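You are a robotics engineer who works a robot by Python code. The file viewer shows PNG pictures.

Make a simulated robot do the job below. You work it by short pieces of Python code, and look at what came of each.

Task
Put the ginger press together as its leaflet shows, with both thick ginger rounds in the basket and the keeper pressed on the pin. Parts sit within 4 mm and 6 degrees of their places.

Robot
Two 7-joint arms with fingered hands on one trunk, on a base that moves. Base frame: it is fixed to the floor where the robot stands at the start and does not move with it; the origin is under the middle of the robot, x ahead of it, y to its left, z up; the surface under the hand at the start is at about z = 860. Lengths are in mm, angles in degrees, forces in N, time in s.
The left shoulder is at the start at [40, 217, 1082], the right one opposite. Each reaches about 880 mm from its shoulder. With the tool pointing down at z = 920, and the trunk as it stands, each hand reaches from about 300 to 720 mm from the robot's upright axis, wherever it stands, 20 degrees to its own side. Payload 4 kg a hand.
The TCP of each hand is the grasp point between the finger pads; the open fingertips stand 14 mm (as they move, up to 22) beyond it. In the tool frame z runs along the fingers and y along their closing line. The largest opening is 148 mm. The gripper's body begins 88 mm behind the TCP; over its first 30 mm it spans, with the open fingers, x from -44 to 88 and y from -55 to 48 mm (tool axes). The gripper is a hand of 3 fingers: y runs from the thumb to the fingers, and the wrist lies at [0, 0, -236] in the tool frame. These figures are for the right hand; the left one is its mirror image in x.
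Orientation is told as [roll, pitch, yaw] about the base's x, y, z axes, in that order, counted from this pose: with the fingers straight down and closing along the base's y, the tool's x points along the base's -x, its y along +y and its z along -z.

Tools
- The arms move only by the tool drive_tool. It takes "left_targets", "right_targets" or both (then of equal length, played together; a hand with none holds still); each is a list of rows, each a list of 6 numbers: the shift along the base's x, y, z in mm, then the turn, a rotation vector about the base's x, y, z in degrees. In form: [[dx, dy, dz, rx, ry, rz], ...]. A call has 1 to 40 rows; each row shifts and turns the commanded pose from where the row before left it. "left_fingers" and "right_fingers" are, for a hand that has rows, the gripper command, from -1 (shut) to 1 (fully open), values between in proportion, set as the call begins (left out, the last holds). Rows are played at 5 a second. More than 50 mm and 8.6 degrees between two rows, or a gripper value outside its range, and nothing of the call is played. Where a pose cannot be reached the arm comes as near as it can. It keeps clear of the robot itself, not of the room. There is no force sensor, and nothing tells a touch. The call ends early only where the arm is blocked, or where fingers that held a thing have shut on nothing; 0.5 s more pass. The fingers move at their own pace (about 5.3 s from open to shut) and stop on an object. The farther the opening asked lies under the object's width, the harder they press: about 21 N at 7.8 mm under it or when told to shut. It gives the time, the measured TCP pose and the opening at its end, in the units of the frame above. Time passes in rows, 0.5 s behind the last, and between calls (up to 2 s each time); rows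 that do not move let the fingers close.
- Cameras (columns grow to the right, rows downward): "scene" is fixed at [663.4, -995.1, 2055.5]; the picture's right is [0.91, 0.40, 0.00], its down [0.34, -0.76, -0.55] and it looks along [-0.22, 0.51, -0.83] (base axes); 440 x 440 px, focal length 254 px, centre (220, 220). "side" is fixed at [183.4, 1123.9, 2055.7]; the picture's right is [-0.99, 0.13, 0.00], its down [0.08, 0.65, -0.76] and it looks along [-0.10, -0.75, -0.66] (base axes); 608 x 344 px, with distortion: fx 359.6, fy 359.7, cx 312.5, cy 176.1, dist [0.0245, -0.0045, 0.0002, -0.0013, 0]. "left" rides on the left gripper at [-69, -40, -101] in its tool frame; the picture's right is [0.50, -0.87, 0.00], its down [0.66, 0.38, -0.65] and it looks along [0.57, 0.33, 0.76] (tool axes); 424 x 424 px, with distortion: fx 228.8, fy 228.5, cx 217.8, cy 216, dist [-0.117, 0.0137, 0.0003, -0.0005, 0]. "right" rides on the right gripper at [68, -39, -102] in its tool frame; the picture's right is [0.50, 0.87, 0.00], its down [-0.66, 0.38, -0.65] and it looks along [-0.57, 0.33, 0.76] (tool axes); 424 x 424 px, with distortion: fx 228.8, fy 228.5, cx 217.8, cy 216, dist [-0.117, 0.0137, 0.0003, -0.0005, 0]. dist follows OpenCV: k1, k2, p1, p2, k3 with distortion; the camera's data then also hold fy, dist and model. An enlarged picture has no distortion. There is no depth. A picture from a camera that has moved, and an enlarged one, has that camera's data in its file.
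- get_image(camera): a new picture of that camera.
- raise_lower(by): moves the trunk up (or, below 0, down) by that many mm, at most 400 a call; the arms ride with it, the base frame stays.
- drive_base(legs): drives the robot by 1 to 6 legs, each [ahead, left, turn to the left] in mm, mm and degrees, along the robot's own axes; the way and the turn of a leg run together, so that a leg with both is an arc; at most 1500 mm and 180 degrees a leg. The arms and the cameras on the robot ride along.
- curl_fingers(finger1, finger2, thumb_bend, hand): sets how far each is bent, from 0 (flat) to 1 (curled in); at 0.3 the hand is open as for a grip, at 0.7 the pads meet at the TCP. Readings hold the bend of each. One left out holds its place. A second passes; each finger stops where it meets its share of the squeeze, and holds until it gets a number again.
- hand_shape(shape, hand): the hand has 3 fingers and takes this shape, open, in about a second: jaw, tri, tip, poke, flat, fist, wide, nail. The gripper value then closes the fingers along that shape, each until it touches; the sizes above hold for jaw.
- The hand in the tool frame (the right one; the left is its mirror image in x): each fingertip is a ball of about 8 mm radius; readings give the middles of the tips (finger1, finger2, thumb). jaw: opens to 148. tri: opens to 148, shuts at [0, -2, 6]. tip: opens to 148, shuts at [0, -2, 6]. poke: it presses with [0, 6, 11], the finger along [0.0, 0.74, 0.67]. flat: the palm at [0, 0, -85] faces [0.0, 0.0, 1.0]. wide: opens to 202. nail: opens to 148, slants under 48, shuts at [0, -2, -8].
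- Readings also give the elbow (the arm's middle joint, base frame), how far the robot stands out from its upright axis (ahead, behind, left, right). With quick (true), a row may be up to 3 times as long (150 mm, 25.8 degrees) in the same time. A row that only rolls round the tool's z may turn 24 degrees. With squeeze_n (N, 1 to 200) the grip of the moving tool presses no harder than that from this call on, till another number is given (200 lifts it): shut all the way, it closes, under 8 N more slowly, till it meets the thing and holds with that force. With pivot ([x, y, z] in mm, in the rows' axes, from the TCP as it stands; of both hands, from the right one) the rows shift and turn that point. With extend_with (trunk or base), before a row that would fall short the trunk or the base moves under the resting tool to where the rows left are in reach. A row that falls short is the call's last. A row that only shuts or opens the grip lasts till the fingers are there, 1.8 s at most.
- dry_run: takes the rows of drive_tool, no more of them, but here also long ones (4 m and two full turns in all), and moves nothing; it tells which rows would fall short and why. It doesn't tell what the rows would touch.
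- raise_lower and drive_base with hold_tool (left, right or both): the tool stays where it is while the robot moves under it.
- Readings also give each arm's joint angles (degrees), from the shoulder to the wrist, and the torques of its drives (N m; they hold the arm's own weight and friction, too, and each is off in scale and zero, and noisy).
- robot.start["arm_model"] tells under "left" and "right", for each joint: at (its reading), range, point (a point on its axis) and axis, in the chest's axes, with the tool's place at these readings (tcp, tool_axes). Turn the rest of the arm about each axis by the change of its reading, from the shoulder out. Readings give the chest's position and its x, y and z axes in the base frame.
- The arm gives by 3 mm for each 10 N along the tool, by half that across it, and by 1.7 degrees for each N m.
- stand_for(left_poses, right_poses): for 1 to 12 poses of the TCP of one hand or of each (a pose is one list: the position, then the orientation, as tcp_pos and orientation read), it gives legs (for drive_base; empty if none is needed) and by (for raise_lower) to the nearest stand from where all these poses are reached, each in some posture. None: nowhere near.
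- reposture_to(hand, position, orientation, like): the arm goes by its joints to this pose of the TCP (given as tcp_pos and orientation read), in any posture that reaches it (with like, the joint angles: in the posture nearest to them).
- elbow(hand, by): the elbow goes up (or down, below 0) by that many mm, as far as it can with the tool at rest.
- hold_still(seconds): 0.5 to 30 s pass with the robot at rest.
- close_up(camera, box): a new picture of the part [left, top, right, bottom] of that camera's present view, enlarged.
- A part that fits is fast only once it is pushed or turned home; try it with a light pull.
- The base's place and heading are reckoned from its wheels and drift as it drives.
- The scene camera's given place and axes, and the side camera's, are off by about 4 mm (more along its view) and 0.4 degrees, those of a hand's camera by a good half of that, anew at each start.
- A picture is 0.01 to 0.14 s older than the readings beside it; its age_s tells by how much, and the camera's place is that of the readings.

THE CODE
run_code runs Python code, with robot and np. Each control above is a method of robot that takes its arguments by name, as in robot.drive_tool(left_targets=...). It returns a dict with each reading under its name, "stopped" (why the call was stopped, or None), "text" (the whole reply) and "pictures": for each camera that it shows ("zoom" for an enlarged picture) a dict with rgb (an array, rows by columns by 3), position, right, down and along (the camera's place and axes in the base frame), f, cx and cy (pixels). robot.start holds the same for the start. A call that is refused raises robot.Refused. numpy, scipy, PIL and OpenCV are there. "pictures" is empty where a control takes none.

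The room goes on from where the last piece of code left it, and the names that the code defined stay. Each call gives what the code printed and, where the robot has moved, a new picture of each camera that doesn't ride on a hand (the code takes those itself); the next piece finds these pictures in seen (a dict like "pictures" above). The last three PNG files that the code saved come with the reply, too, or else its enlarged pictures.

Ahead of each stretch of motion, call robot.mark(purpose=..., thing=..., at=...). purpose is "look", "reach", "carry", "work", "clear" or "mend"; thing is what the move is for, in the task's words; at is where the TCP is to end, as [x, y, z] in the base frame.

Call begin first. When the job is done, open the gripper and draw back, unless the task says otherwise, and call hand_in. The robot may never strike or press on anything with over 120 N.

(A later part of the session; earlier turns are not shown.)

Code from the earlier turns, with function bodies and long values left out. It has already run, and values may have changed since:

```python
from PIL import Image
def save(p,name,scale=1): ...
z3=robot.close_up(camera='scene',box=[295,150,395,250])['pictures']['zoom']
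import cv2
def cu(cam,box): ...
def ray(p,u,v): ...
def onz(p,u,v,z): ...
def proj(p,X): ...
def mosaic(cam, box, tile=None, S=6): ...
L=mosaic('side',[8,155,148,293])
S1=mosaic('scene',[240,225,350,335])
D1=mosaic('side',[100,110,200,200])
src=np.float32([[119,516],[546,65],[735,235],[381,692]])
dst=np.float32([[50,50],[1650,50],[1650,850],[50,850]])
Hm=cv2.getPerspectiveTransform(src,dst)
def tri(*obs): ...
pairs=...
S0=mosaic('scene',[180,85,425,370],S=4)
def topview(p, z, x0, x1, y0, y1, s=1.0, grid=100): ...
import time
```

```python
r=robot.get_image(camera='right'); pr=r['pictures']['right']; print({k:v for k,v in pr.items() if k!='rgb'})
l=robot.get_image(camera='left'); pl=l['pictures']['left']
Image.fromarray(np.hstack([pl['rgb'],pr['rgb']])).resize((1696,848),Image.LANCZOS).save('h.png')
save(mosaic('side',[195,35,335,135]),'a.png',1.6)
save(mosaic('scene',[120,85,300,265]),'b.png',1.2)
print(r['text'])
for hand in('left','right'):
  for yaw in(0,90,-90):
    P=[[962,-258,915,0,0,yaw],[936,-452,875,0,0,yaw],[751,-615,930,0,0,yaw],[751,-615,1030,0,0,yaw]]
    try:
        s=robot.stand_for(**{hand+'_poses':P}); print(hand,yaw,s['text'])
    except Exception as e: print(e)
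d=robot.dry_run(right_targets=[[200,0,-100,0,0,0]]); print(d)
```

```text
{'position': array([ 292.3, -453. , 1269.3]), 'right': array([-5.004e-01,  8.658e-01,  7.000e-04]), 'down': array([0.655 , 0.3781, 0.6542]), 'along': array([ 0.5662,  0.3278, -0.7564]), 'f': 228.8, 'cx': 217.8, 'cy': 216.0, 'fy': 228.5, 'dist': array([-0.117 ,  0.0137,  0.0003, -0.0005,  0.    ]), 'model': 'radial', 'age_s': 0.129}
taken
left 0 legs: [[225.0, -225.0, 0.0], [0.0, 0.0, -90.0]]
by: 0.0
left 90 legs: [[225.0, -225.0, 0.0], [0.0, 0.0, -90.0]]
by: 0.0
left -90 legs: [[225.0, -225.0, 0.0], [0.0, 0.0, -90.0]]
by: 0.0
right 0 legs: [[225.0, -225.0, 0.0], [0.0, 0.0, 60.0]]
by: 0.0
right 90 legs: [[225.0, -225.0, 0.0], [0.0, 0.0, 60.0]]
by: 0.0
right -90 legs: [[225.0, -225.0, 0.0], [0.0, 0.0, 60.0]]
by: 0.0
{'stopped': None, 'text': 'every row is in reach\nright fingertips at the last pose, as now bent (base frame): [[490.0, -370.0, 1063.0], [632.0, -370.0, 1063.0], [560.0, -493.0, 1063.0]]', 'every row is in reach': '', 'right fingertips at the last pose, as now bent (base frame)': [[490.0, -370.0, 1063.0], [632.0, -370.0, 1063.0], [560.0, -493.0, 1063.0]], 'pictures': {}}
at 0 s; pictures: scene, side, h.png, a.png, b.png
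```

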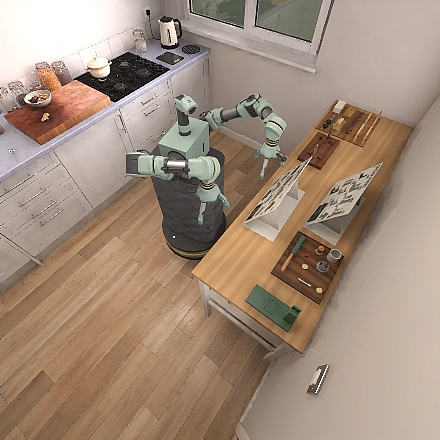

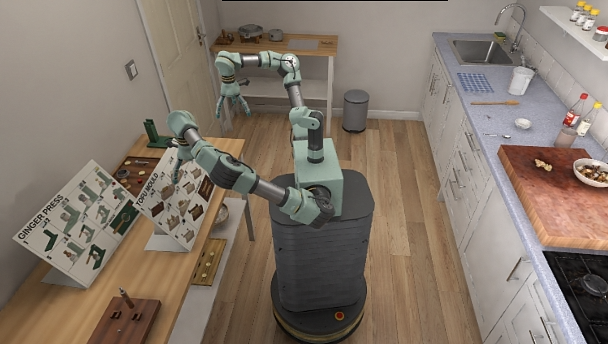

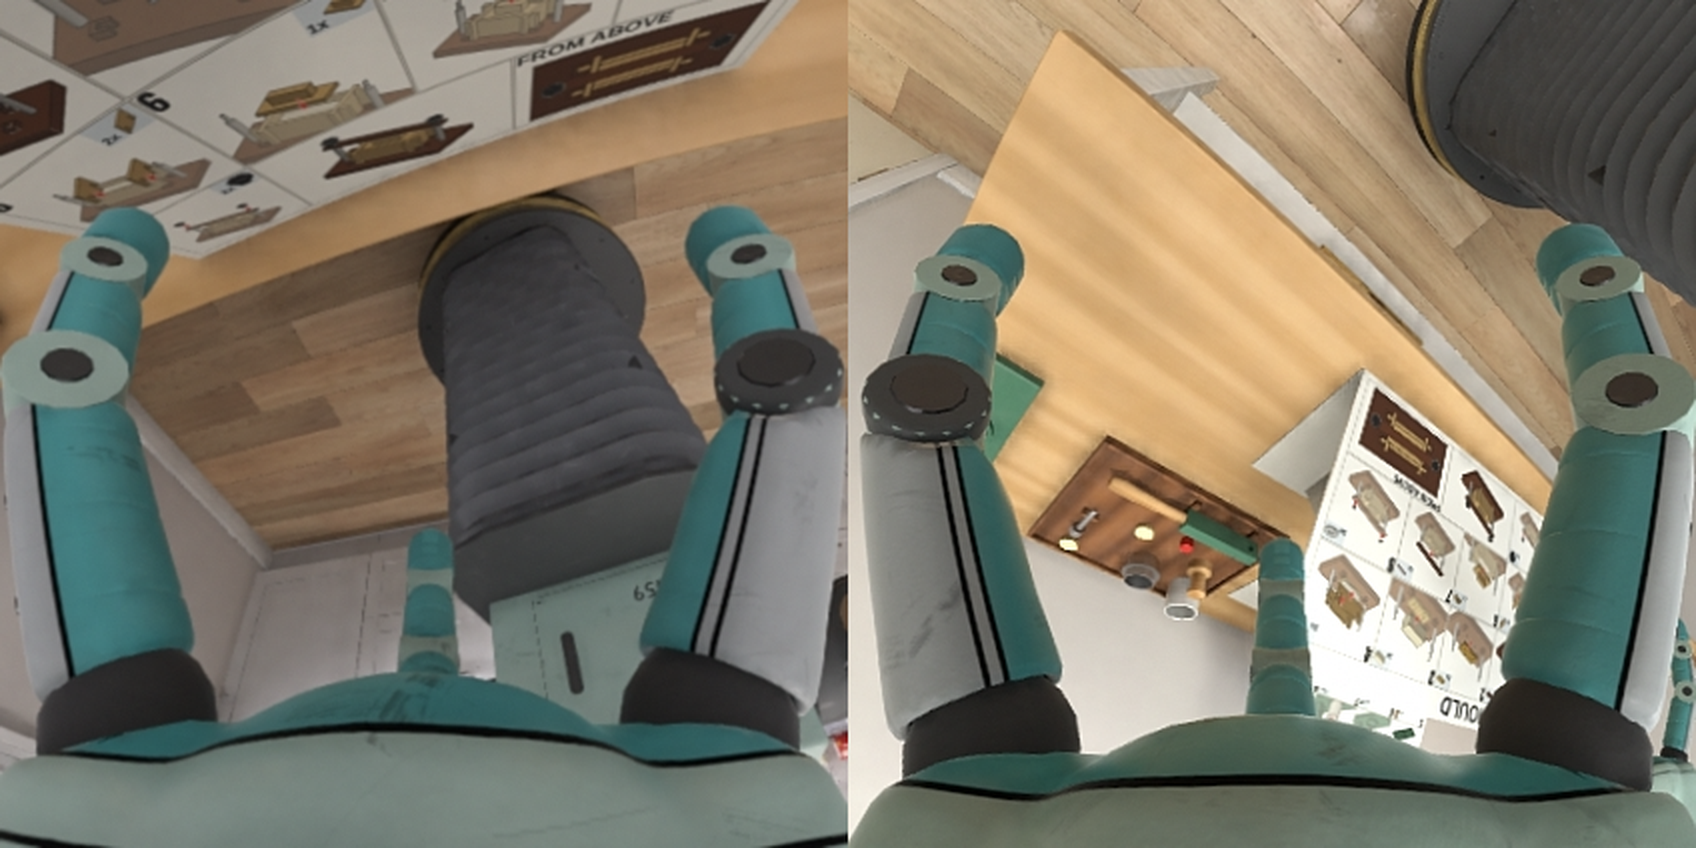

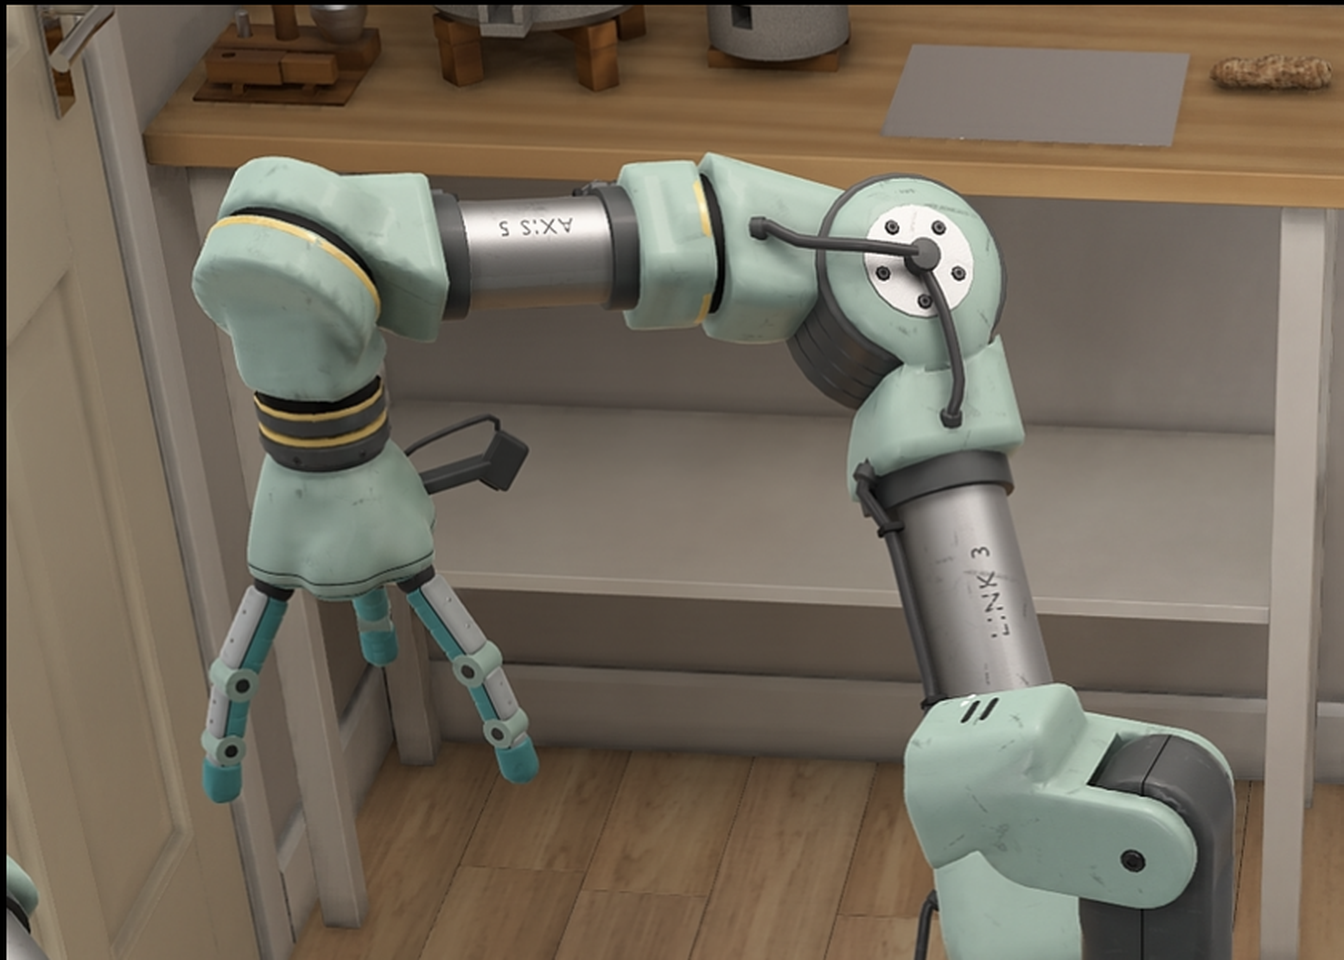

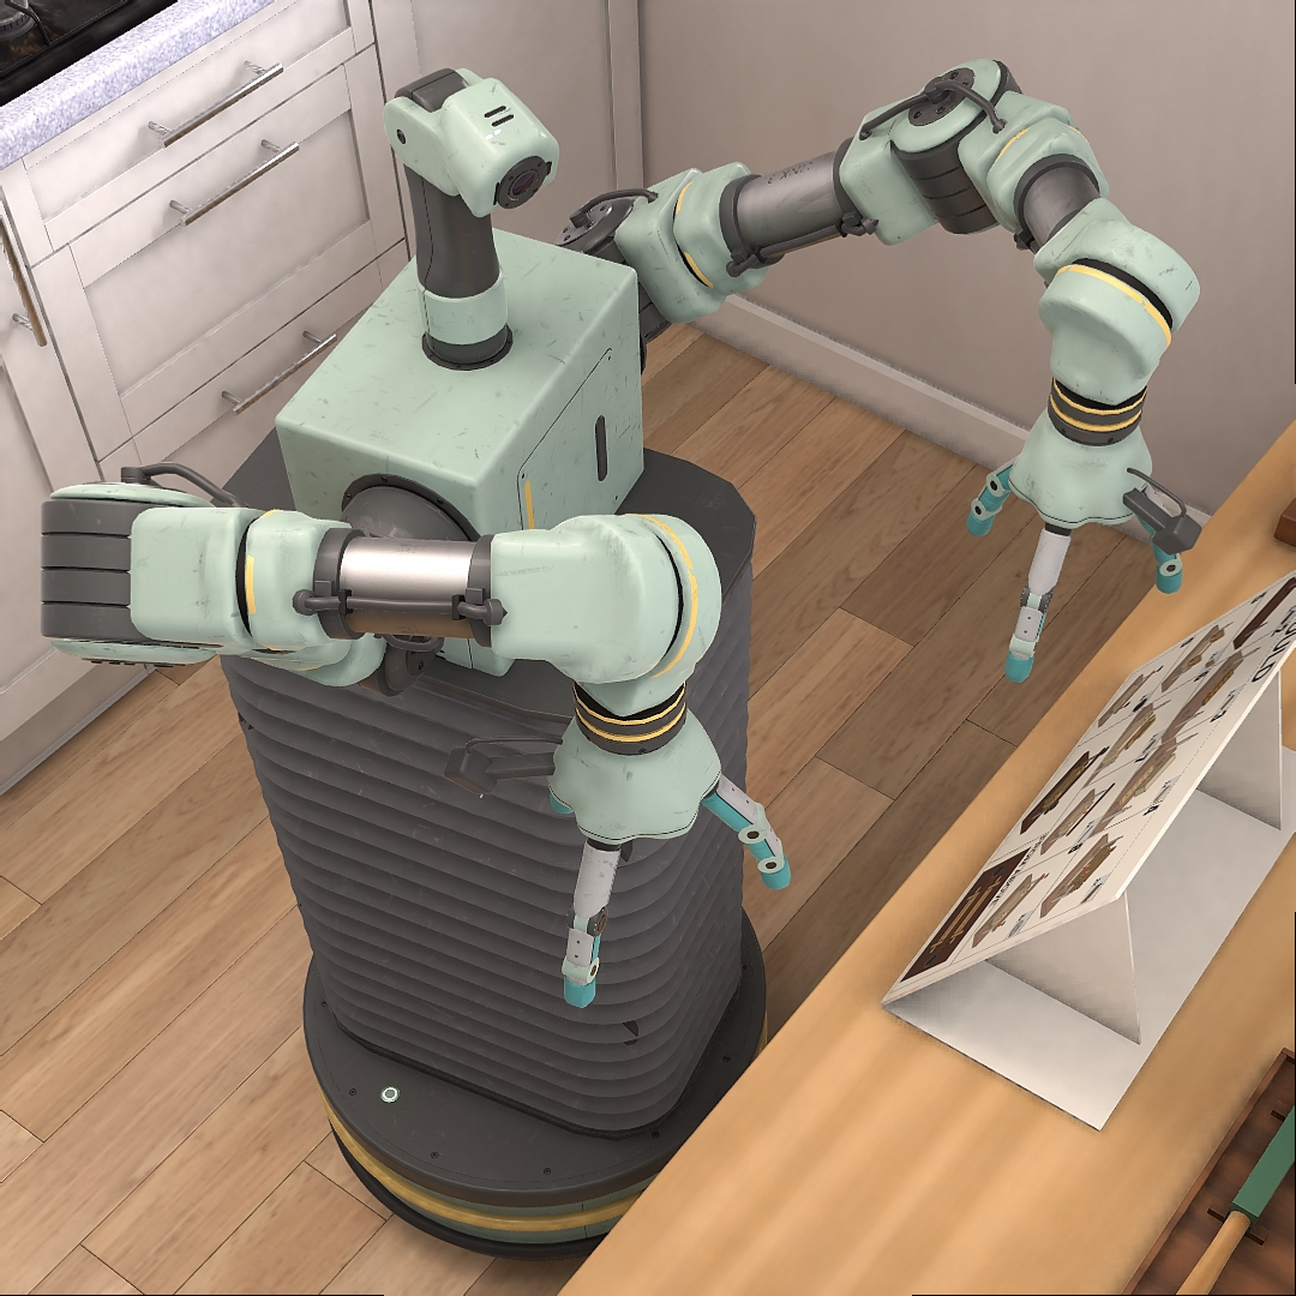

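```python
B=mosaic('scene',[120,85,300,265])
D2=mosaic('side',[120,130,400,344],S=4)
save(D2,'a.png',1.25)
S2=mosaic('scene',[180,240,345,410],S=6)
save(S2,'b.png')
R0=mosaic('right',[60,0,424,330],S=3)
save(R0,'c.png')
```

```text
at 0 s; pictures: a.png, b.png, c.png
```

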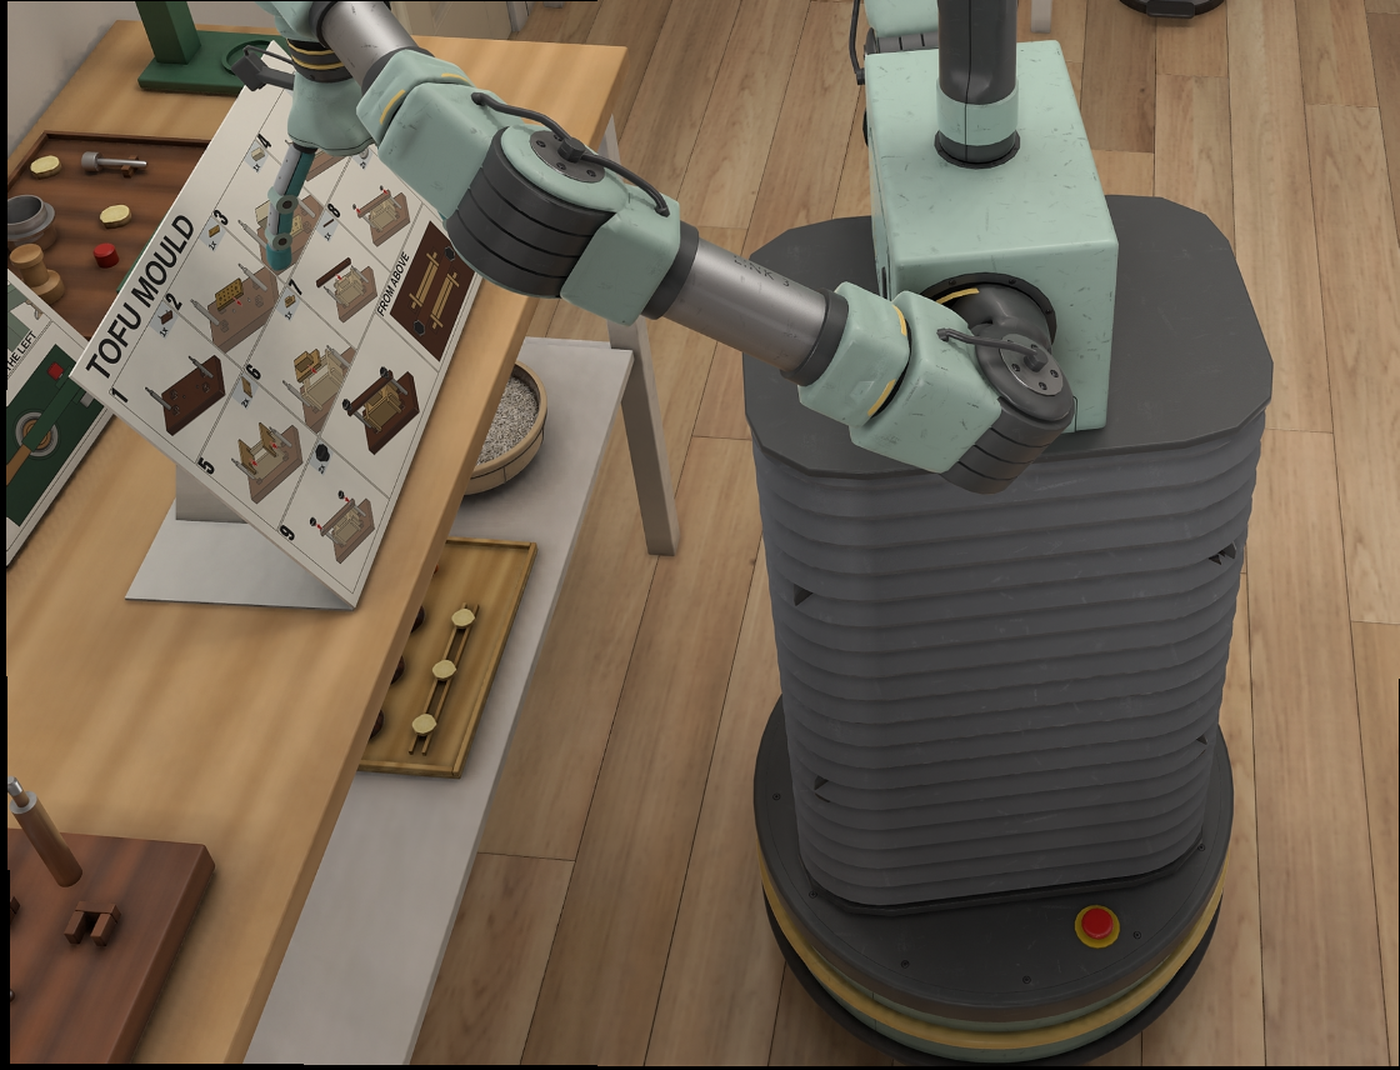

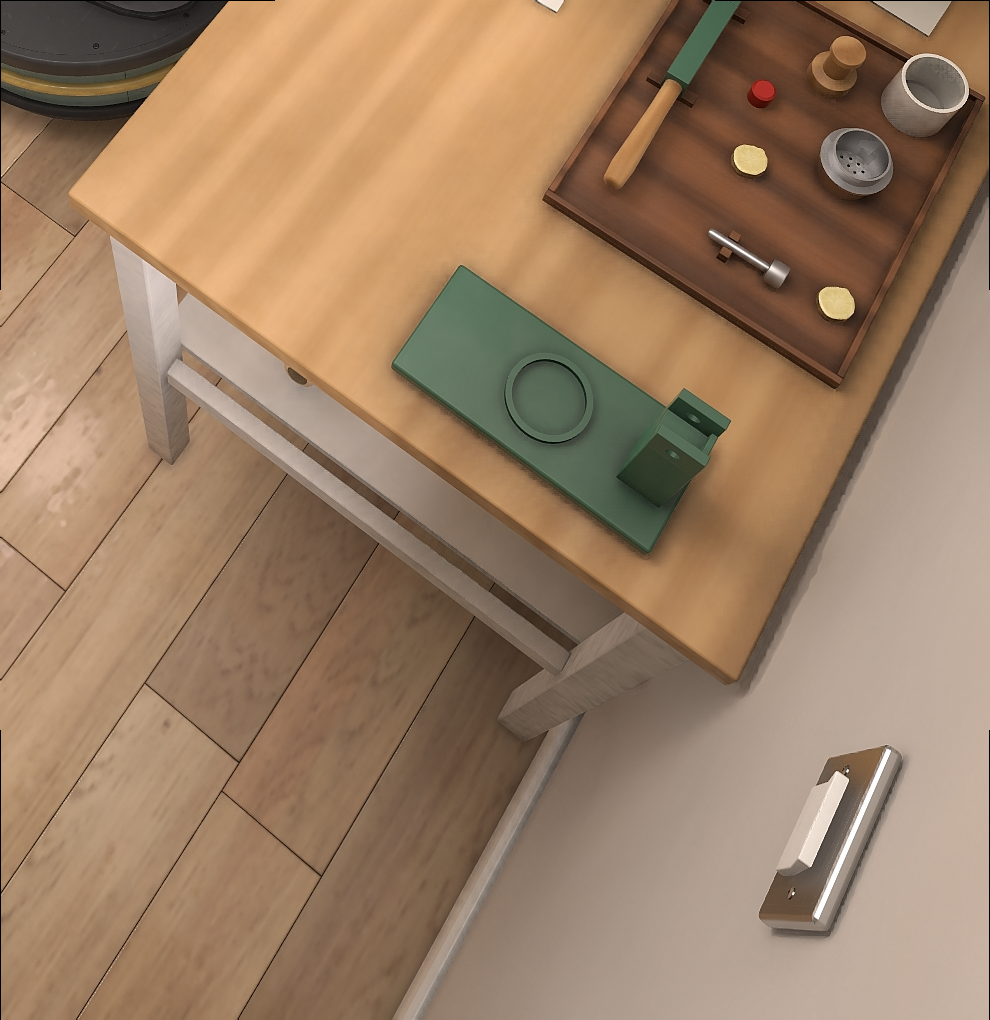

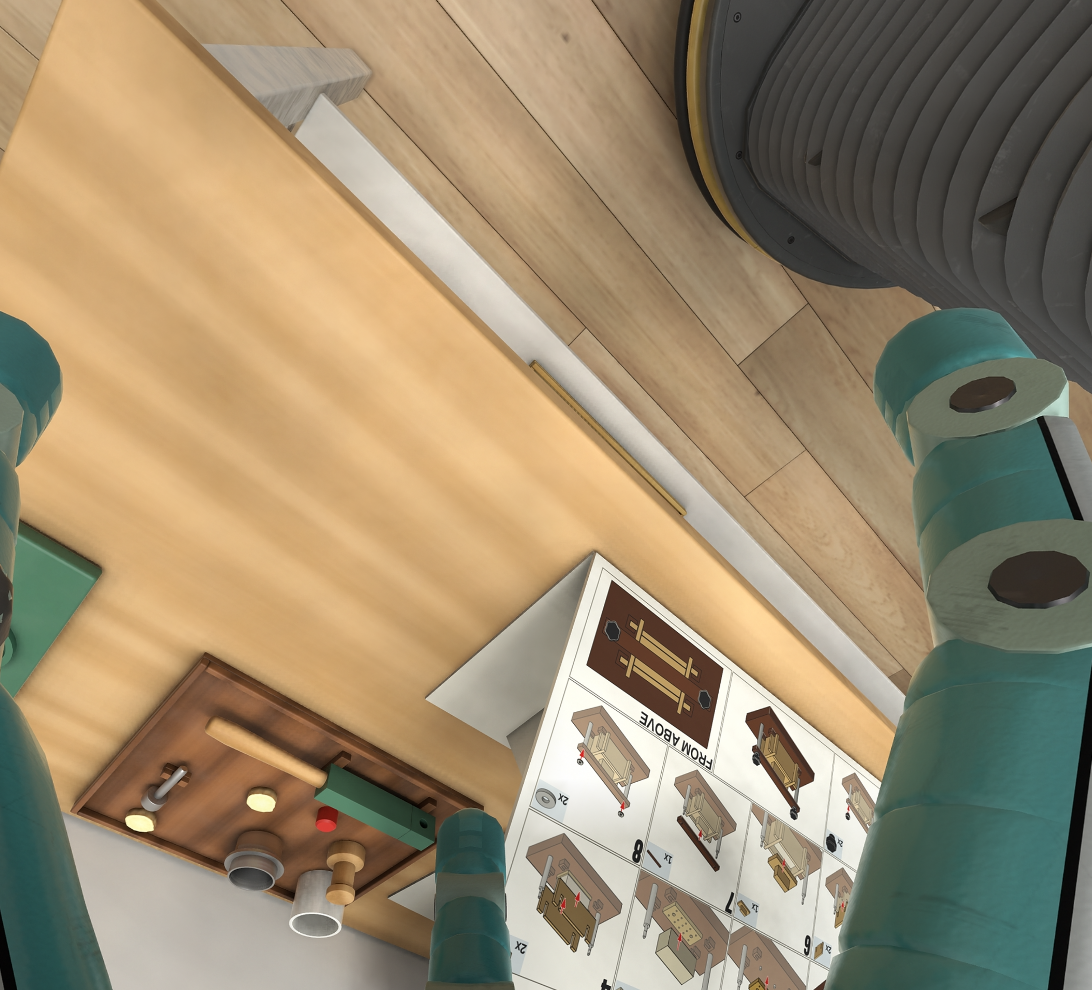

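```python
TH=np.radians(-12.6)
U=np.array([np.cos(TH),np.sin(TH),0]);V=np.array([-np.sin(TH),np.cos(TH),0]);Z=np.array([0,0,1.])
RT=np.stack([U,V,Z],1)
def T(X): return (np.asarray(X)@RT).round(1)
def Wd(q): return RT@np.asarray(q,float)
def tt(name,*obs):
    X,e=tri(*obs); print(name,X,T(X),e); return X
d=lambda u,v:(D2,u/1.25,v/1.25)
b=lambda u,v:(B,u/1.2,v/1.2)
s1=lambda u,v:(S1,u/2,v/2)
tt('shelf corner',d(633,351),(R0,322,94))
tt('leg foot',d(673,555),(R0,372,73))
tt('table corner',d(627,47),(S2,69,192))
tt('tofu top R',d(272,41),b(1118,897))
tt('tofu bot R',(R0,596,551),b(884,1003))
tt('tofu foot back R',(R0,427,697),b(1102,1129))
tt('tray FR',(R0,205,653),s1(368,572))
tt('tray BR',(R0,73,810),s1(962,946))
tt('cup top',(R0,315,924),s1(1150,346))
tt('basket top',(R0,251,877),s1(1006,488))
tt('ginger1',(R0,261,802),s1(781,498))
tt('ginger2',(R0,140,822),s1(953,785))
tt('plate FL',(R0,101,573),s1(203,711))
tt('ginger leaf top R',(L,518,26),(z3,237,281))
for p in[(745,360),(760,440),(812,468),(870,474),(1160,443),(1225,425),(1268,395),(1272,362),(1230,240),(1160,198),(745,268),(790,230)]:
    print(p,[onz(*d(*p),z).round() for z in(950,980)])
tt('trunk top FL corner',d(760,440),b(735,484))
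tt('e-stop',d(905,963),(R0,737,17))
print('skirting',T(onz(S2,395,1015,0)),T(onz(S2,548,735,0)),'legs',T(onz(S2,172,464,0)),T(onz(S2,148,447,0)),T(onz(S2,499,720,0)),T(onz(S2,525,740,0)))
D0=mosaic('side',[100,40,200,120]);save(D0,'a.png')
save(mosaic('side',[185,230,235,290]),'b.png',2)
```

```text
shelf corner [ 393.1 -564.4  419.1] [ 506.8 -465.1  419.1] [2.9, 2.9]
leg foot [ 384.7 -566.3    2.9] [ 499.  -468.7    2.9] [3.7, 3.7]
table corner [ 345.2 -610.1  862. ] [ 470.  -520.1  862. ] [5.8, 5.8]
tofu top R [ 624.9 -275.9 1125. ] [ 670.  -132.9 1125. ] [5.2, 5.2]
tofu bot R [ 472.9 -251.2  870.6] [ 516.3 -142.   870.6] [0.2, 0.2]
tofu foot back R [ 659.2 -285.5  866.2] [ 705.6 -134.8  866.2] [0.8, 0.8]
tray FR [ 700.1 -457.9  868.7] [ 783.1 -294.2  868.7] [0.8, 0.8]
tray BR [ 953.3 -512.3  874.8] [1042.1 -292.   874.8] [2.1, 2.1]
cup top [ 963.2 -255.4  918.1] [995.7 -39.1 918.1] [1.4, 1.4]
basket top [ 923.1 -338.3  910. ] [ 974.7 -128.8  910. ] [1.0, 1.0]
ginger1 [ 846.2 -362.   879.2] [ 904.8 -168.7  879.2] [1.6, 1.6]
ginger2 [ 936.5 -452.7  877.7] [1012.7 -237.5  877.7] [2.0, 2.0]
plate FL [ 657.9 -541.9  872.7] [ 760.3 -385.3  872.7] [1.5, 1.5]
ginger leaf top R [ 933.3 -162.4 1122.3] [ 946.2   45.1 1122.3] [4.8, 4.8]
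(745, 360) [array([231.,   7., 950.]), array([229.,  37., 980.])]
(760, 440) [array([222., 102., 950.]), array([221., 129., 980.])]
(812, 468) [array([181., 138., 950.]), array([181., 164., 980.])]
(870, 474) [array([135., 150., 950.]), array([136., 177., 980.])]
(1160, 443) [array([-106.,  147.,  950.]), array([-98., 173., 980.])]
(1225, 425) [array([-164.,  134.,  950.]), array([-154.,  161.,  980.])]
(1268, 395) [array([-208.,  105.,  950.]), array([-197.,  132.,  980.])]
(1272, 362) [array([-221.,   67.,  950.]), array([-210.,   95.,  980.])]
(1230, 240) [array([-224.,  -94.,  950.]), array([-212.,  -61.,  980.])]
(1160, 198) [array([-172., -162.,  950.]), array([-162., -128.,  980.])]
(745, 268) [array([ 226., -113.,  950.]), array([225., -79., 980.])]
(790, 230) [array([ 183., -161.,  950.]), array([ 183., -126.,  980.])]
trunk top FL corner [203.4 122.7 980.8] [171.7 164.1 980.8] [18.2, 18.2]
e-stop [  68.9  -83.5 -307. ] [  85.5  -66.5 -307. ] [41.6, 41.6]
skirting [1065.8 -816.6    0. ] [1065.6 -487.1    0. ] legs [ 521.1 -508.6    0. ] [ 483.1 -510.4    0. ] [1011.1 -508.     0. ] [1046.4 -507.7    0. ]
at 0 s; pictures: a.png, b.png
```

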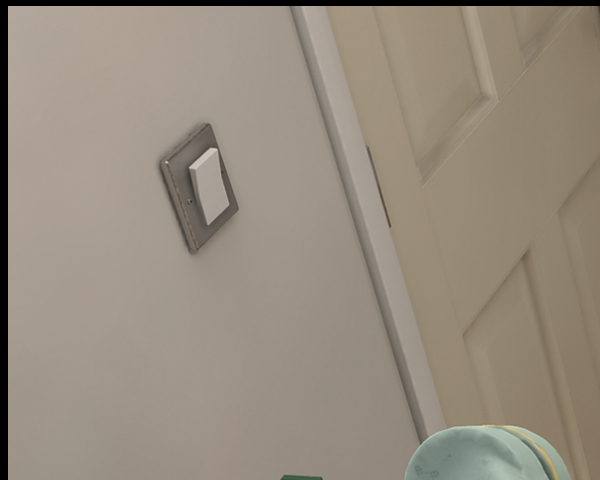

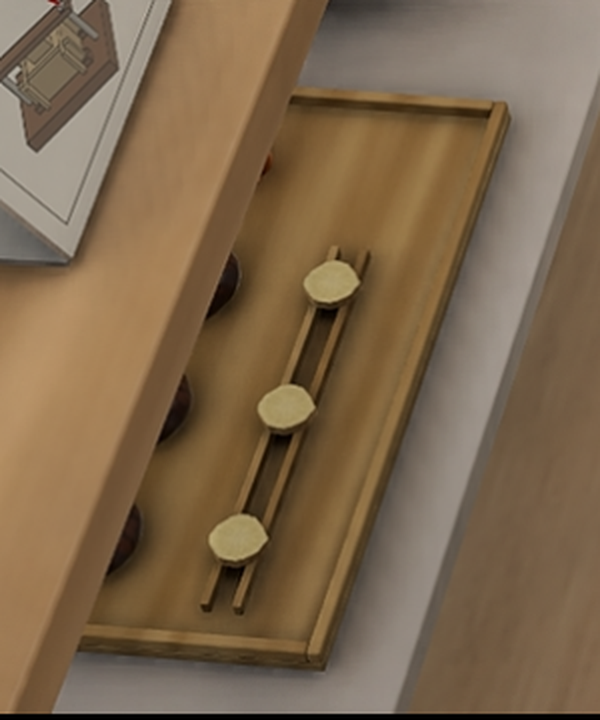

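```python
from scipy.spatial.transform import Rotation as Rot, Slerp
from scipy.optimize import least_squares, minimize
tt('switch',(D0,207,186),(S2,812,826))
AM=robot.start['arm_model']
def rodr(a,t):
    K=np.array([[0,-a[2],a[1]],[a[2],0,-a[0]],[-a[1],a[0],0]]);return np.eye(3)+np.sin(t)*K+(1-np.cos(t))*K@K
MD={}
for h in('left','right'):
    m=AM[h];ax=np.array(m['axis']);ax/=np.linalg.norm(ax,axis=1)[:,None]
    MD[h]=dict(at=np.array(m['at']),rng=np.array(m['range']),pt=np.array(m['point']),ax=ax,tcp=np.array(m['tcp']),R=Rot.from_matrix(np.array(m['tool_axes']).T).as_matrix())
def fk(h,q):
    m=MD[h];R=np.eye(3);t=np.zeros(3);P=[];A=[]
    for i in range(7):
        P.append(R@m['pt'][i]+t);A.append(R@m['ax'][i])
        Ri=rodr(m['ax'][i],np.radians(q[i]-m['at'][i]));ti=m['pt'][i]-Ri@m['pt'][i]
        t=R@ti+t;R=R@Ri
    return R@m['tcp']+t,R@m['R'],np.array(P),np.array(A)
def jac(p,P,A): return np.vstack([np.cross(A,p-P).T/1000,A.T])
def ik(h,q,p,R,it=30):
    q=np.array(q,float);lo,hi=MD[h]['rng'].T
    for _ in range(it):
        pp,RR,P,A=fk(h,q);e=np.r_[(p-pp)/1000,Rot.from_matrix(R@RR.T).as_rotvec()]
        if np.linalg.norm(e)<1e-5:break
        J=jac(pp,P,A);W=np.diag([1,1,1,.3,.3,.3]);J=W@J;ee=W@e
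        free=np.ones(7)
        for k in range(3):
            Jf=J*free;dq=np.degrees(Jf.T@np.linalg.solve(Jf@Jf.T+1e-5*np.eye(6),ee))
            bad=((q>=hi-1e-6)&(dq>0))|((q<=lo+1e-6)&(dq<0))
            if not bad.any():break
            free[bad]=0
        dq*=min(1,15/np.abs(dq).max());q=np.clip(q+dq,lo,hi)
    return q,np.linalg.norm(e[:3])*1000+np.degrees(np.linalg.norm(e[3:]))
def Rz(a): return rodr([0,0,1],np.radians(a))
R0T=np.diag([-1.,1,-1])
def Rdown(thumb_az): return Rz(thumb_az+90)@R0T
def allik(h,p,R,n=40,seed=0):
    rs=np.random.RandomState(seed);lo,hi=MD[h]['rng'].T;out=[]
    for _ in range(n):
        q,e=ik(h,lo+(hi-lo)*rs.rand(7),p,R,50)
        if e<0.2: out.append(q)
    return out
for h in MD:
    p,R,P,A=fk(h,np.zeros(7));print(h,p.round(),R.round(2),P.round(),A.round(2))
    for j4 in(2,10,20,30,40,60,120,144):
        p,R,P,A=fk(h,[0,0,0,j4,0,0,0]);print(j4,np.linalg.norm(P[5]-P[1]).round(),end='; ')
```

```text
switch [ 911.1 -858.4 1193.8] [1076.4 -639.  1193.8] [6.6, 6.6]
left [  39.  217. -878.] [[-0.  1.  0.]
 [ 1.  0. -0.]
 [-0.  0. -1.]] [[  36.  148.    1.]
 [  36.  218.    1.]
 [  36.  218. -109.]
 [  67.  218. -365.]
 [  38.  218. -454.]
 [  38.  217. -642.]
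 [  39.  217. -697.]] [[ 0.   -1.    0.  ]
 [ 1.    0.    0.  ]
 [-0.    0.    1.  ]
 [ 0.   -1.    0.  ]
 [-0.    0.    1.  ]
 [-0.   -0.87  0.5 ]
 [-0.    0.    1.  ]]
2 644.0; 10 646.0; 20 644.0; 30 637.0; 40 625.0; 60 588.0; 120 381.0; 144 269.0; right [  39. -216. -877.] [[ 0.  1.  0.]
 [ 1. -0. -0.]
 [-0.  0. -1.]] [[  36. -144.    1.]
 [  36. -215.    1.]
 [  36. -215. -108.]
 [  67. -215. -364.]
 [  38. -215. -453.]
 [  38. -216. -642.]
 [  39. -216. -697.]] [[ 0.   -1.    0.  ]
 [-1.   -0.   -0.  ]
 [ 0.   -0.   -1.  ]
 [ 0.   -1.    0.  ]
 [ 0.   -0.   -1.  ]
 [ 0.   -0.87 -0.5 ]
 [ 0.   -0.   -1.  ]]
2 644.0; 10 646.0; 20 644.0; 30 637.0; 40 626.0; 60 589.0; 120 381.0; 144 269.0;
at 0 s; pictures: none, as the robot has not moved
```

```python
import matplotlib
```

```text
Traceback (most recent call last):
  File "code10", line 1, in <module>
    import matplotlib
ModuleNotFoundError: No module named 'matplotlib'
at 0 s; pictures: none, as the robot has not moved
```

```python
from scipy.spatial import cKDTree
def quad(a,b,c,d,n=40):
    s,t=np.meshgrid(np.linspace(0,1,n),np.linspace(0,1,n));s=s.reshape(-1,1);t=t.reshape(-1,1)
    a,b,c,d=map(np.array,(a,b,c,d));return (a*(1-s)+b*s)*(1-t)+(d*(1-s)+c*s)*t
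OBS={'tofu':np.vstack([quad((516,-142,865),(670,-135,1127),(670,290,1127),(516,285,865)),quad((520,-52,865),(700,-52,865),(630,-52,1060),(630,-52,1060))]),
'leaf':quad((790,50,865),(944,43,1125),(950,465,1125),(800,470,865)),
'switch':quad((1060,-685,1148),(1060,-595,1148),(1060,-595,1240),(1060,-685,1240),10)}
KD={k:cKDTree(v) for k,v in OBS.items()}
def body(h,q,st):
    # st=(u0,v0,heading,chest z) ; spheres in table frame
    p,R,P,A=fk(h,q);Rb=Rz(st[2]);o=np.array([st[0],st[1],st[3]])+Rb@[7,-2,0]
    w=lambda x:Rb@x+o
    S,E,Wr=w(P[1]),w(P[3]),w(P[5]);p=w(p);R=Rb@R
    pts=[S+(E-S)*t for t in np.linspace(0,1,8)]+[E+(Wr-E)*t for t in np.linspace(0,1,7)[1:]]+[p-R[:,2]*d for d in(190,150,110)]+[p+R@[(-1 if h=='left' else 1)*78,-45,-112]]
    rad=[55]*7+[62]+[50]*5+[62]+[45,45,50]+[22]
    return np.array(pts),np.array(rad),E,Wr,p,R
def clear(h,q,st):
    pts,rad,E,Wr,p,R=body(h,q,st)
    c={k:(t.query(pts)[0]-rad).min() for k,t in KD.items()}
    c['wall']=(1076-pts[:,0]-rad).min()
    dd=np.linalg.norm(np.maximum(0,np.stack([465-pts[:,0],-523-pts[:,1],pts[:,2]-860],1)),axis=1)-rad;c['table']=dd.min()
    k=min(c,key=c.get);return c[k],k
def tochest(p,R,st):
    Rb=Rz(st[2]);o=np.array([st[0],st[1],st[3]])+Rb@[7,-2,0];return Rb.T@(np.asarray(p,float)-o),Rb.T@R
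Rx=lambda a:rodr([1,0,0],np.radians(a)); Ry=lambda a:rodr([0,1,0],np.radians(a))
def show(h,name,p,R,st,n=30,m=4):
    sol=allik(h,*tochest(p,R,st),n=n)
    sol=[q for q in sol if q[5]>0]
    print(name,len(sol))
    sol.sort(key=lambda q:-body(h,q,st)[2][2])
    for i in sorted(set(np.linspace(0,len(sol)-1,m).round().astype(int))) if sol else []:
        q=sol[i];c=clear(h,q,st);print('   ',q.round().astype(int),'elbow',body(h,q,st)[2].round(),round(c[0]),c[1])
st=(670,-765,25,1150)
t0=time.time()
show('left','cup',(995,-40,905),Rdown(90),st)
show('left','ring',(867,-436,915),Rdown(90),st)
show('left','pin pick',(964,-243,880),Rdown(0),st)
show('left','pin place',(955,-520,995),Rdown(-90),st)
show('left','keeper',(955,-400,990),Rx(-90)@Rdown(120),st,n=60)
show('right','pin pick',(964,-243,880),Rx(15)@Rdown(0),st)
show('right','back horiz',(955,-485,990),Rx(90)@Rdown(-120),st)
show('right','back 45',(955,-485,990),Rx(45)@Rdown(-120),st)
show('right','back vert',(955,-485,990),Rdown(-90),st)
print(time.time()-t0)
```

```text
cup 12
    [102  22 147  32   4  87   2] elbow [ 855. -275. 1196.] 19 wall
    [  89   42  -92   32 -123  108   20] elbow [ 786. -225. 1147.] 19 wall
    [ 74  33 -17  32 157 134  -5] elbow [ 812. -246. 1092.] 19 wall
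    [ 74  23  24  32 111 135 -20] elbow [ 846. -271. 1090.] 19 wall
ring 6
    [ -45  147   29  143 -102   50  141] elbow [ 757. -279. 1354.] 115 table
    [ -48  143   34  143 -104   56  139] elbow [ 749. -263. 1336.] 115 table
    [ 127   42 -139  143 -107   66  136] elbow [ 739. -242. 1305.] 115 table
    [  88   53  -88  143 -126  112  118] elbow [ 720. -199. 1143.] 20 tofu
pin pick 11
    [ 119   -8  144  100   44   50 -100] elbow [ 929. -442. 1309.] 45 wall
    [  96   57 -105  100 -117   95  -12] elbow [ 694. -193. 1165.] 11 tofu
    [  63  -19   57  100   47  155 -159] elbow [ 951. -500. 1007.] 45 wall
    [  61  -18   54  100   41  164 -166] elbow [ 945. -495.  996.] 45 wall
pin place 6
    [ 142   15 -139  127  -67   51  -55] elbow [ 801. -384. 1420.] 21 wall
    [  90   30  -73  127 -127  131  -63] elbow [ 853. -270. 1159.] 21 wall
    [  88   29  -70  127 -130  135  -66] elbow [ 856. -272. 1148.] 21 wall
    [  79   25  -59  127 -153  161  -85] elbow [ 869. -289. 1100.] 21 wall
keeper 4
    [  84   55 -113   79  -34  110   57] elbow [ 708. -197. 1116.] 12 tofu
    [ 74  56 -94  79 -42 111  65] elbow [ 694. -199. 1084.] 14 tofu
    [ 64  56 -79  79 -49 112  71] elbow [ 687. -203. 1057.] 21 tofu
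    [  34   30   -3   79 -116  155   80] elbow [ 727. -302.  905.] -17 table
pin pick 0
back horiz 11
    [  79   21 -117  134  123   65  -61] elbow [1155. -898. 1072.] -141 wall
    [  17   11  -46  134 -164   52 -164] elbow [ 939. -936.  812.] 59 wall
    [  16   10  -43  134 -162   54 -168] elbow [ 926. -930.  807.] 59 wall
    [  14    8  -41  134 -161   56 -172] elbow [ 915. -925.  804.] 59 wall
back 45 9
    [ 139   -9 -139  131  164   32   -5] elbow [ 997. -769. 1407.] 17 wall
    [  89   15  -88  131 -149   77 -112] elbow [1154. -848. 1148.] -140 wall
    [  69   10  -67  131 -160  104 -139] elbow [1128. -832. 1031.] -114 wall
    [ 41 -12 -38 131 142 164 147] elbow [ 988. -755.  899.] 26 wall
back vert 1
    [ 142  -23 -135   93  -31   54  161] elbow [ 929. -704. 1398.] 59 wall
2.1519315242767334
at 0 s; pictures: none, as the robot has not moved
```

```python
def follow(h,q,st,way,verbose=True):
    pts,rad,E,Wr,p0,R0_=body(h,q,st)
    for name,p,R in way:
        p=np.array(p,float);rv=Rot.from_matrix(R@R0_.T).as_rotvec()
        n=int(max(np.linalg.norm(p-p0)/25,np.degrees(np.linalg.norm(rv))/5))+1;cm=(1e9,'');em=0
        for i in range(1,n+1):
            q,e=ik(h,q,*tochest(p0+(p-p0)*i/n,Rot.from_rotvec(rv*i/n).as_matrix()@R0_,st));em=max(em,e);cm=min(cm,clear(h,q,st))
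        if verbose: print(f'{name:10s}',q.round().astype(int),'elbow',body(h,q,st)[2].round(),round(cm[0]),cm[1],'tofu',round((KD['tofu'].query(body(h,q,st)[0])[0]-body(h,q,st)[1]).min()),'err',round(em,1))
        p0,R0_=p,R
    return q
st=(215,-340,-60,1200)
for az in(180,120):
  way=[('over',(820,-440,1120),Rdown(az)),('precup',(985,-60,1010),Rdown(az)),('cup',(995,-40,905),Rdown(az)),('up',(980,-60,1000),Rdown(az)),('ring',(867,-436,915),Rdown(az)),('up',(867,-400,1030),Rdown(az)),
  ('ginger2',(1012,-237,880),Rdown(az)),('ring',(867,-436,1030),Rdown(az)),('lever',(829,-120,885),Rdown(180)),('leverp',(867,-436,1000),Rdown(90)),
  ('pin',(964,-243,880),Rdown(120)),('pinp',(955,-525,995),Rdown(30)),('keeper',(886,-106,880),Rdown(150)),('keeperp',(955,-370,990),Rx(-90)@Rdown(150))]
  q=follow('left',MD['left']['at'],st,way)
st2=(203,-380,-35,1050)
show('left','keeper',(955,-390,990),Rx(-90)@Rdown(150),st2,n=80,m=7)
show('right','anvil',(948,-490,990),Rz(15)@Ry(-90)@Rdown(-90),st2,n=40,m=4)
```

```text
over       [ 142   74 -125  101 -120  129 -141] elbow [ 767. -174. 1287.] 96 tofu tofu 96 err 0.0
precup     [  27  111  -47   64  -97   83 -172] elbow [ 711.  -67. 1307.] 14 wall tofu 100 err 109.0
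cup        [  23  100  -55   67  -95   70 -172] elbow [ 740.  -88. 1241.] 3 wall tofu 49 err 135.2
up         [  27  108  -46   67 -100   84 -172] elbow [ 719.  -71. 1291.] 17 wall tofu 87 err 135.4
ring       [  36   73  -30   97 -145  122 -147] elbow [ 768. -177. 1116.] 0 tofu tofu 14 err 93.2
up         [  52   81  -34   99 -147  141 -159] elbow [ 771. -154. 1175.] 13 tofu tofu 21 err 0.0
ginger2    [ 123   86 -147   60 -100   82 -172] elbow [ 763. -130. 1202.] 9 wall tofu 27 err 5.4
ring       [ 137   76 -136   96 -114  108 -138] elbow [ 772. -173. 1266.] 14 wall tofu 82 err 0.0
lever      [ 107  126 -109  106 -135  107 -172] elbow [ 603.   44. 1135.] -60 tofu tofu -40 err 0.0
leverp     [  -6  138  -18  105  -98   39 -172] elbow [ 671. -190. 1460.] -25 tofu tofu 198 err 237.8
pin        [ -19  116  -26   86  -99   38 -172] elbow [ 750. -165. 1331.] 26 wall tofu 121 err 250.3
pinp       [ -58  147  -13   55 -164  -73 -102] elbow [ 737. -402. 1337.] 19 wall tofu 203 err 322.7
keeper     [ -35  124  -67   91 -141  -36  -64] elbow [ 757. -208. 1341.] 52 wall tofu 134 err 6.5
keeperp    [  12   90  -67   61 -106  -94  -48] elbow [ 749. -101. 1176.] 4 tofu tofu 4 err 0.0
over       [ 156   67 -147  114 -108  106 -172] elbow [ 754. -178. 1332.] 124 tofu tofu 124 err 56.8
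precup     [  32  144  -66   88 -101   35 -172] elbow [ 559.  -30. 1444.] 71 wall tofu 206 err 351.4
cup        [   8  135  -75   84 -101   15 -172] elbow [ 653. -107. 1437.] 36 wall tofu 183 err 367.9
up         [   9  144  -67   87 -101   18 -172] elbow [ 611. -122. 1479.] 20 wall tofu 208 err 340.5
ring       [ -31  111    5   98 -101   67 -172] elbow [ 765. -182. 1302.] 54 wall tofu 107 err 328.5
up         [  -1  114   -7  101 -101   80 -172] elbow [ 731. -128. 1342.] 111 tofu tofu 123 err 85.7
ginger2    [ -17  112  -22   76 -101   42 -172] elbow [ 752. -154. 1315.] -15 wall tofu 109 err 190.4
ring       [  -7  113   -1   99 -101   82 -172] elbow [ 738. -140. 1338.] -10 wall tofu 122 err 183.9
lever      [  18  121  -81  106  -69   34 -158] elbow [ 687.  -65. 1354.] 83 tofu tofu 83 err 65.8
leverp     [  -6  138  -18  105  -98   39 -172] elbow [ 671. -190. 1460.] 87 tofu tofu 198 err 237.8
pin        [ -19  116  -26   86  -99   38 -172] elbow [ 750. -165. 1331.] 26 wall tofu 121 err 250.3
pinp       [ -58  147  -13   55 -164  -73 -102] elbow [ 737. -402. 1337.] 19 wall tofu 203 err 320.2
keeper     [ -35  124  -67   91 -141  -36  -64] elbow [ 757. -208. 1341.] 52 wall tofu 134 err 6.5
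keeperp    [  12   90  -67   61 -106  -94  -48] elbow [ 749. -101. 1176.] 4 tofu tofu 4 err 0.0
keeper 23
    [-66 136  -5  55  40 109  79] elbow [ 713. -159. 1130.] -21 tofu
    [108  31 145  55  54 139  61] elbow [ 722. -233. 1122.] 42 tofu
    [102  25 130  55  55 161  48] elbow [ 723. -266. 1100.] 59 wall
    [  92   65 -109   55   -6   79  113] elbow [ 694.  -72. 1047.] -35 tofu
    [ 58  60 -40  55 -52  82 135] elbow [687. -80. 965.] -48 tofu
    [ 66  23  58  55 159 163  95] elbow [ 706. -268.  931.] 9 table
    [ 50  46   0  55 -94  99 141] elbow [ 688. -132.  912.] -24 tofu
anvil 6
    [  85  -17  -96   49  154   20 -163] elbow [ 469. -669. 1022.] 43 table
    [  65  -23  -48   49 -163   21   98] elbow [ 457. -623.  930.] 43 table
    [  65  -23  -48   49 -163   21   98] elbow [ 457. -623.  930.] 43 table
    [  65  -23  -48   49 -163   21   98] elbow [ 457. -623.  930.] 43 table
at 0 s; pictures: none, as the robot has not moved
```

```python
def leg_to(cur,u,v,hd):
    tgt=Wd([u,v,0])[:2];h=hd-12.6;th=np.radians(h-cur[2])
    dlt=(Rz(-cur[2])@np.r_[tgt-np.array(cur[:2]),0])[:2]
    Vm=np.eye(2) if abs(th)<1e-4 else np.array([[np.sin(th),-(1-np.cos(th))],[1-np.cos(th),np.sin(th)]])/th
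    a=np.linalg.solve(Vm,dlt);return [float(a[0]),float(a[1]),float(np.degrees(th))]
LAST=dict(robot.start)
def upd(r,show=True):
    LAST.update({k:v for k,v in r.items() if k!='pictures'})
    if show: print(r['text'])
    return r
robot.mark(purpose='reach',thing='cup',at=[963,-255,903])
r=upd(robot.raise_lower(by=150),False)
lg=leg_to(LAST['robot x, y, heading'],70,-255,-65);print(lg)
r=upd(robot.drive_base(legs=[lg]))
```

```text
[192.11413481697517, -212.91956252736378, -77.6]
time_s: 6.5
left_tcp_pos: [125.9, -762.7, 1269.9]
left_orientation: [0.2, 0.2, -75.2]
left_gripper_width: 147.9
left_shape: jaw
left_bend: [0.3, 0.3, 0.3]
left_fingertips: [[-70.6, 40.9, 5.9], [71.4, 40.9, 6.3], [0.0, -82.7, 5.8]]
left_joint angles: [125.6, 1.4, -99.7, 60.1, -99.0, 125.4, -75.2]
left_joint torques: [24.26, 2.46, 3.6, -1.7, 0.18, -0.04, 0.06]
left_elbow: [295.5, -540.8, 1439.8]
right_tcp_pos: [-287.0, -721.7, 1316.7]
right_orientation: [0.2, 0.2, -75.2]
right_gripper_width: 148.1
right_shape: jaw
right_bend: [0.3, 0.3, 0.3]
right_fingertips: [[71.0, 41.1, 6.2], [-71.8, 40.9, 5.3], [-0.3, -81.6, 5.6]]
right_joint angles: [-3.6, 137.2, 17.0, 92.5, -81.9, 118.1, 64.5]
right_joint torques: [7.87, 11.13, 5.17, -3.46, 0.01, 0.17, -0.01]
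right_elbow: [-400.9, -464.8, 1501.0]
trunk travel left (down, up): [-402.0, 104.0]
robot x, y, heading: [15.7, -262.5, -75.4]
stands out: [601.0, 276.0, 276.0, 537.0]
chest position: [17.9, -271.9, 1230.6]
chest axes: [[0.2561, -0.9666, -0.0042], [0.9666, 0.2561, 0.0024], [-0.0013, -0.0047, 1.0]]
cut short: leg 1
at 6 s; pictures: scene, side
```

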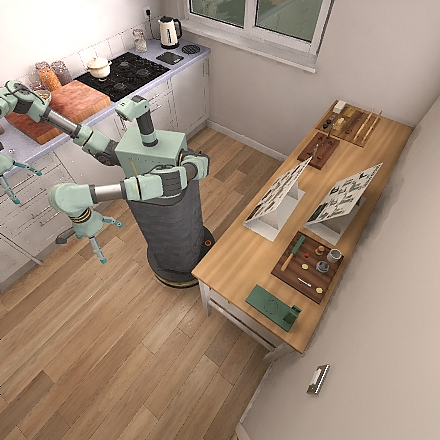

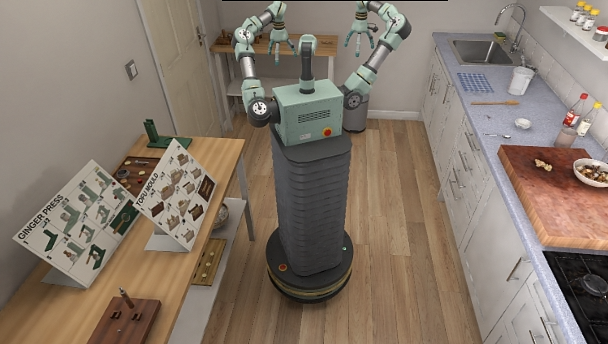

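```python
print(r['stopped'],[k for k in r])
def draw(p,pts,name,scale=1,lines=(),col=(255,0,255)):
    im=cv2.resize(np.asarray(p['rgb']).astype('uint8'),None,fx=scale,fy=scale,interpolation=cv2.INTER_CUBIC)
    for X in pts:
        uv=(proj(p,X)+.5)*scale-.5;cv2.circle(im,(int(uv[0]*16),int(uv[1]*16)),40,col,1,cv2.LINE_AA,4)
    for Ln in lines:
        uv=(proj(p,np.array(Ln))+.5)*scale-.5;cv2.polylines(im,[(uv*16).astype('int32')],False,col,1,cv2.LINE_AA,4)
    Image.fromarray(im).save(name)
def Rof(o): return Rot.from_euler('xyz',o,degrees=True).as_matrix()@R0T
def tips(h): return np.array(LAST[h+'_tcp_pos'])+np.array(LAST[h+'_fingertips'])@Rof(LAST[h+'_orientation']).T
def circ(c,r,n=(0,0,1),m=73):
    n=np.array(n,float);n/=np.linalg.norm(n);a=np.cross(n,[0,1,0] if abs(n[1])<.7 else [0,0,1]);a/=np.linalg.norm(a);b=np.cross(n,a)
    t=np.linspace(0,2*np.pi,m)[:,None];return np.array(c,float)+r*(np.cos(t)*a+np.sin(t)*b)
def robot_lines():
    x,y,hd=LAST['robot x, y, heading'];c=np.array(LAST['chest position'])
    o=[(225,0),(222,108),(183,143),(135,155),(-135,155),(-183,143),(-222,108),(-222,-108),(-183,-143),(-135,-155),(135,-155),(183,-143),(222,-108),(225,0)]
    return [np.array([Rz(hd)@[a,b,0]+[x,y,c[2]-120] for a,b in o]),circ([x,y,120],276)]
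tab=[np.array([Wd(q) for q in[(465,300,860),(465,-523,860),(1070,-523,860)]]),np.array([Wd(q) for q in[(483,-469,0),(521,-469,0),(521,-509,0),(483,-509,0),(483,-469,0)]])]
Dm=mosaic('side',[200,0,420,320],S=3);Sm=mosaic('scene',[0,80,260,330],S=4)
draw(Dm,list(tips('left'))+list(tips('right')),'a.png',1,robot_lines()+tab)
draw(Sm,list(tips('left'))+list(tips('right')),'b.png',1,robot_lines()+tab)
D1=mosaic('side',[100,110,220,200]);save(D1,'D1.png',1.5)
```

```text
None ['stopped', 'text', 'time_s', 'left_tcp_pos', 'left_orientation', 'left_gripper_width', 'left_shape', 'left_bend', 'left_fingertips', 'left_joint angles', 'left_joint torques', 'left_elbow', 'right_tcp_pos', 'right_orientation', 'right_gripper_width', 'right_shape', 'right_bend', 'right_fingertips', 'right_joint angles', 'right_joint torques', 'right_elbow', 'trunk travel left (down, up)', 'robot x, y, heading', 'stands out', 'chest position', 'chest axes', 'cut short', 'pictures']
at 6 s; pictures: a.png, b.png, D1.png
```

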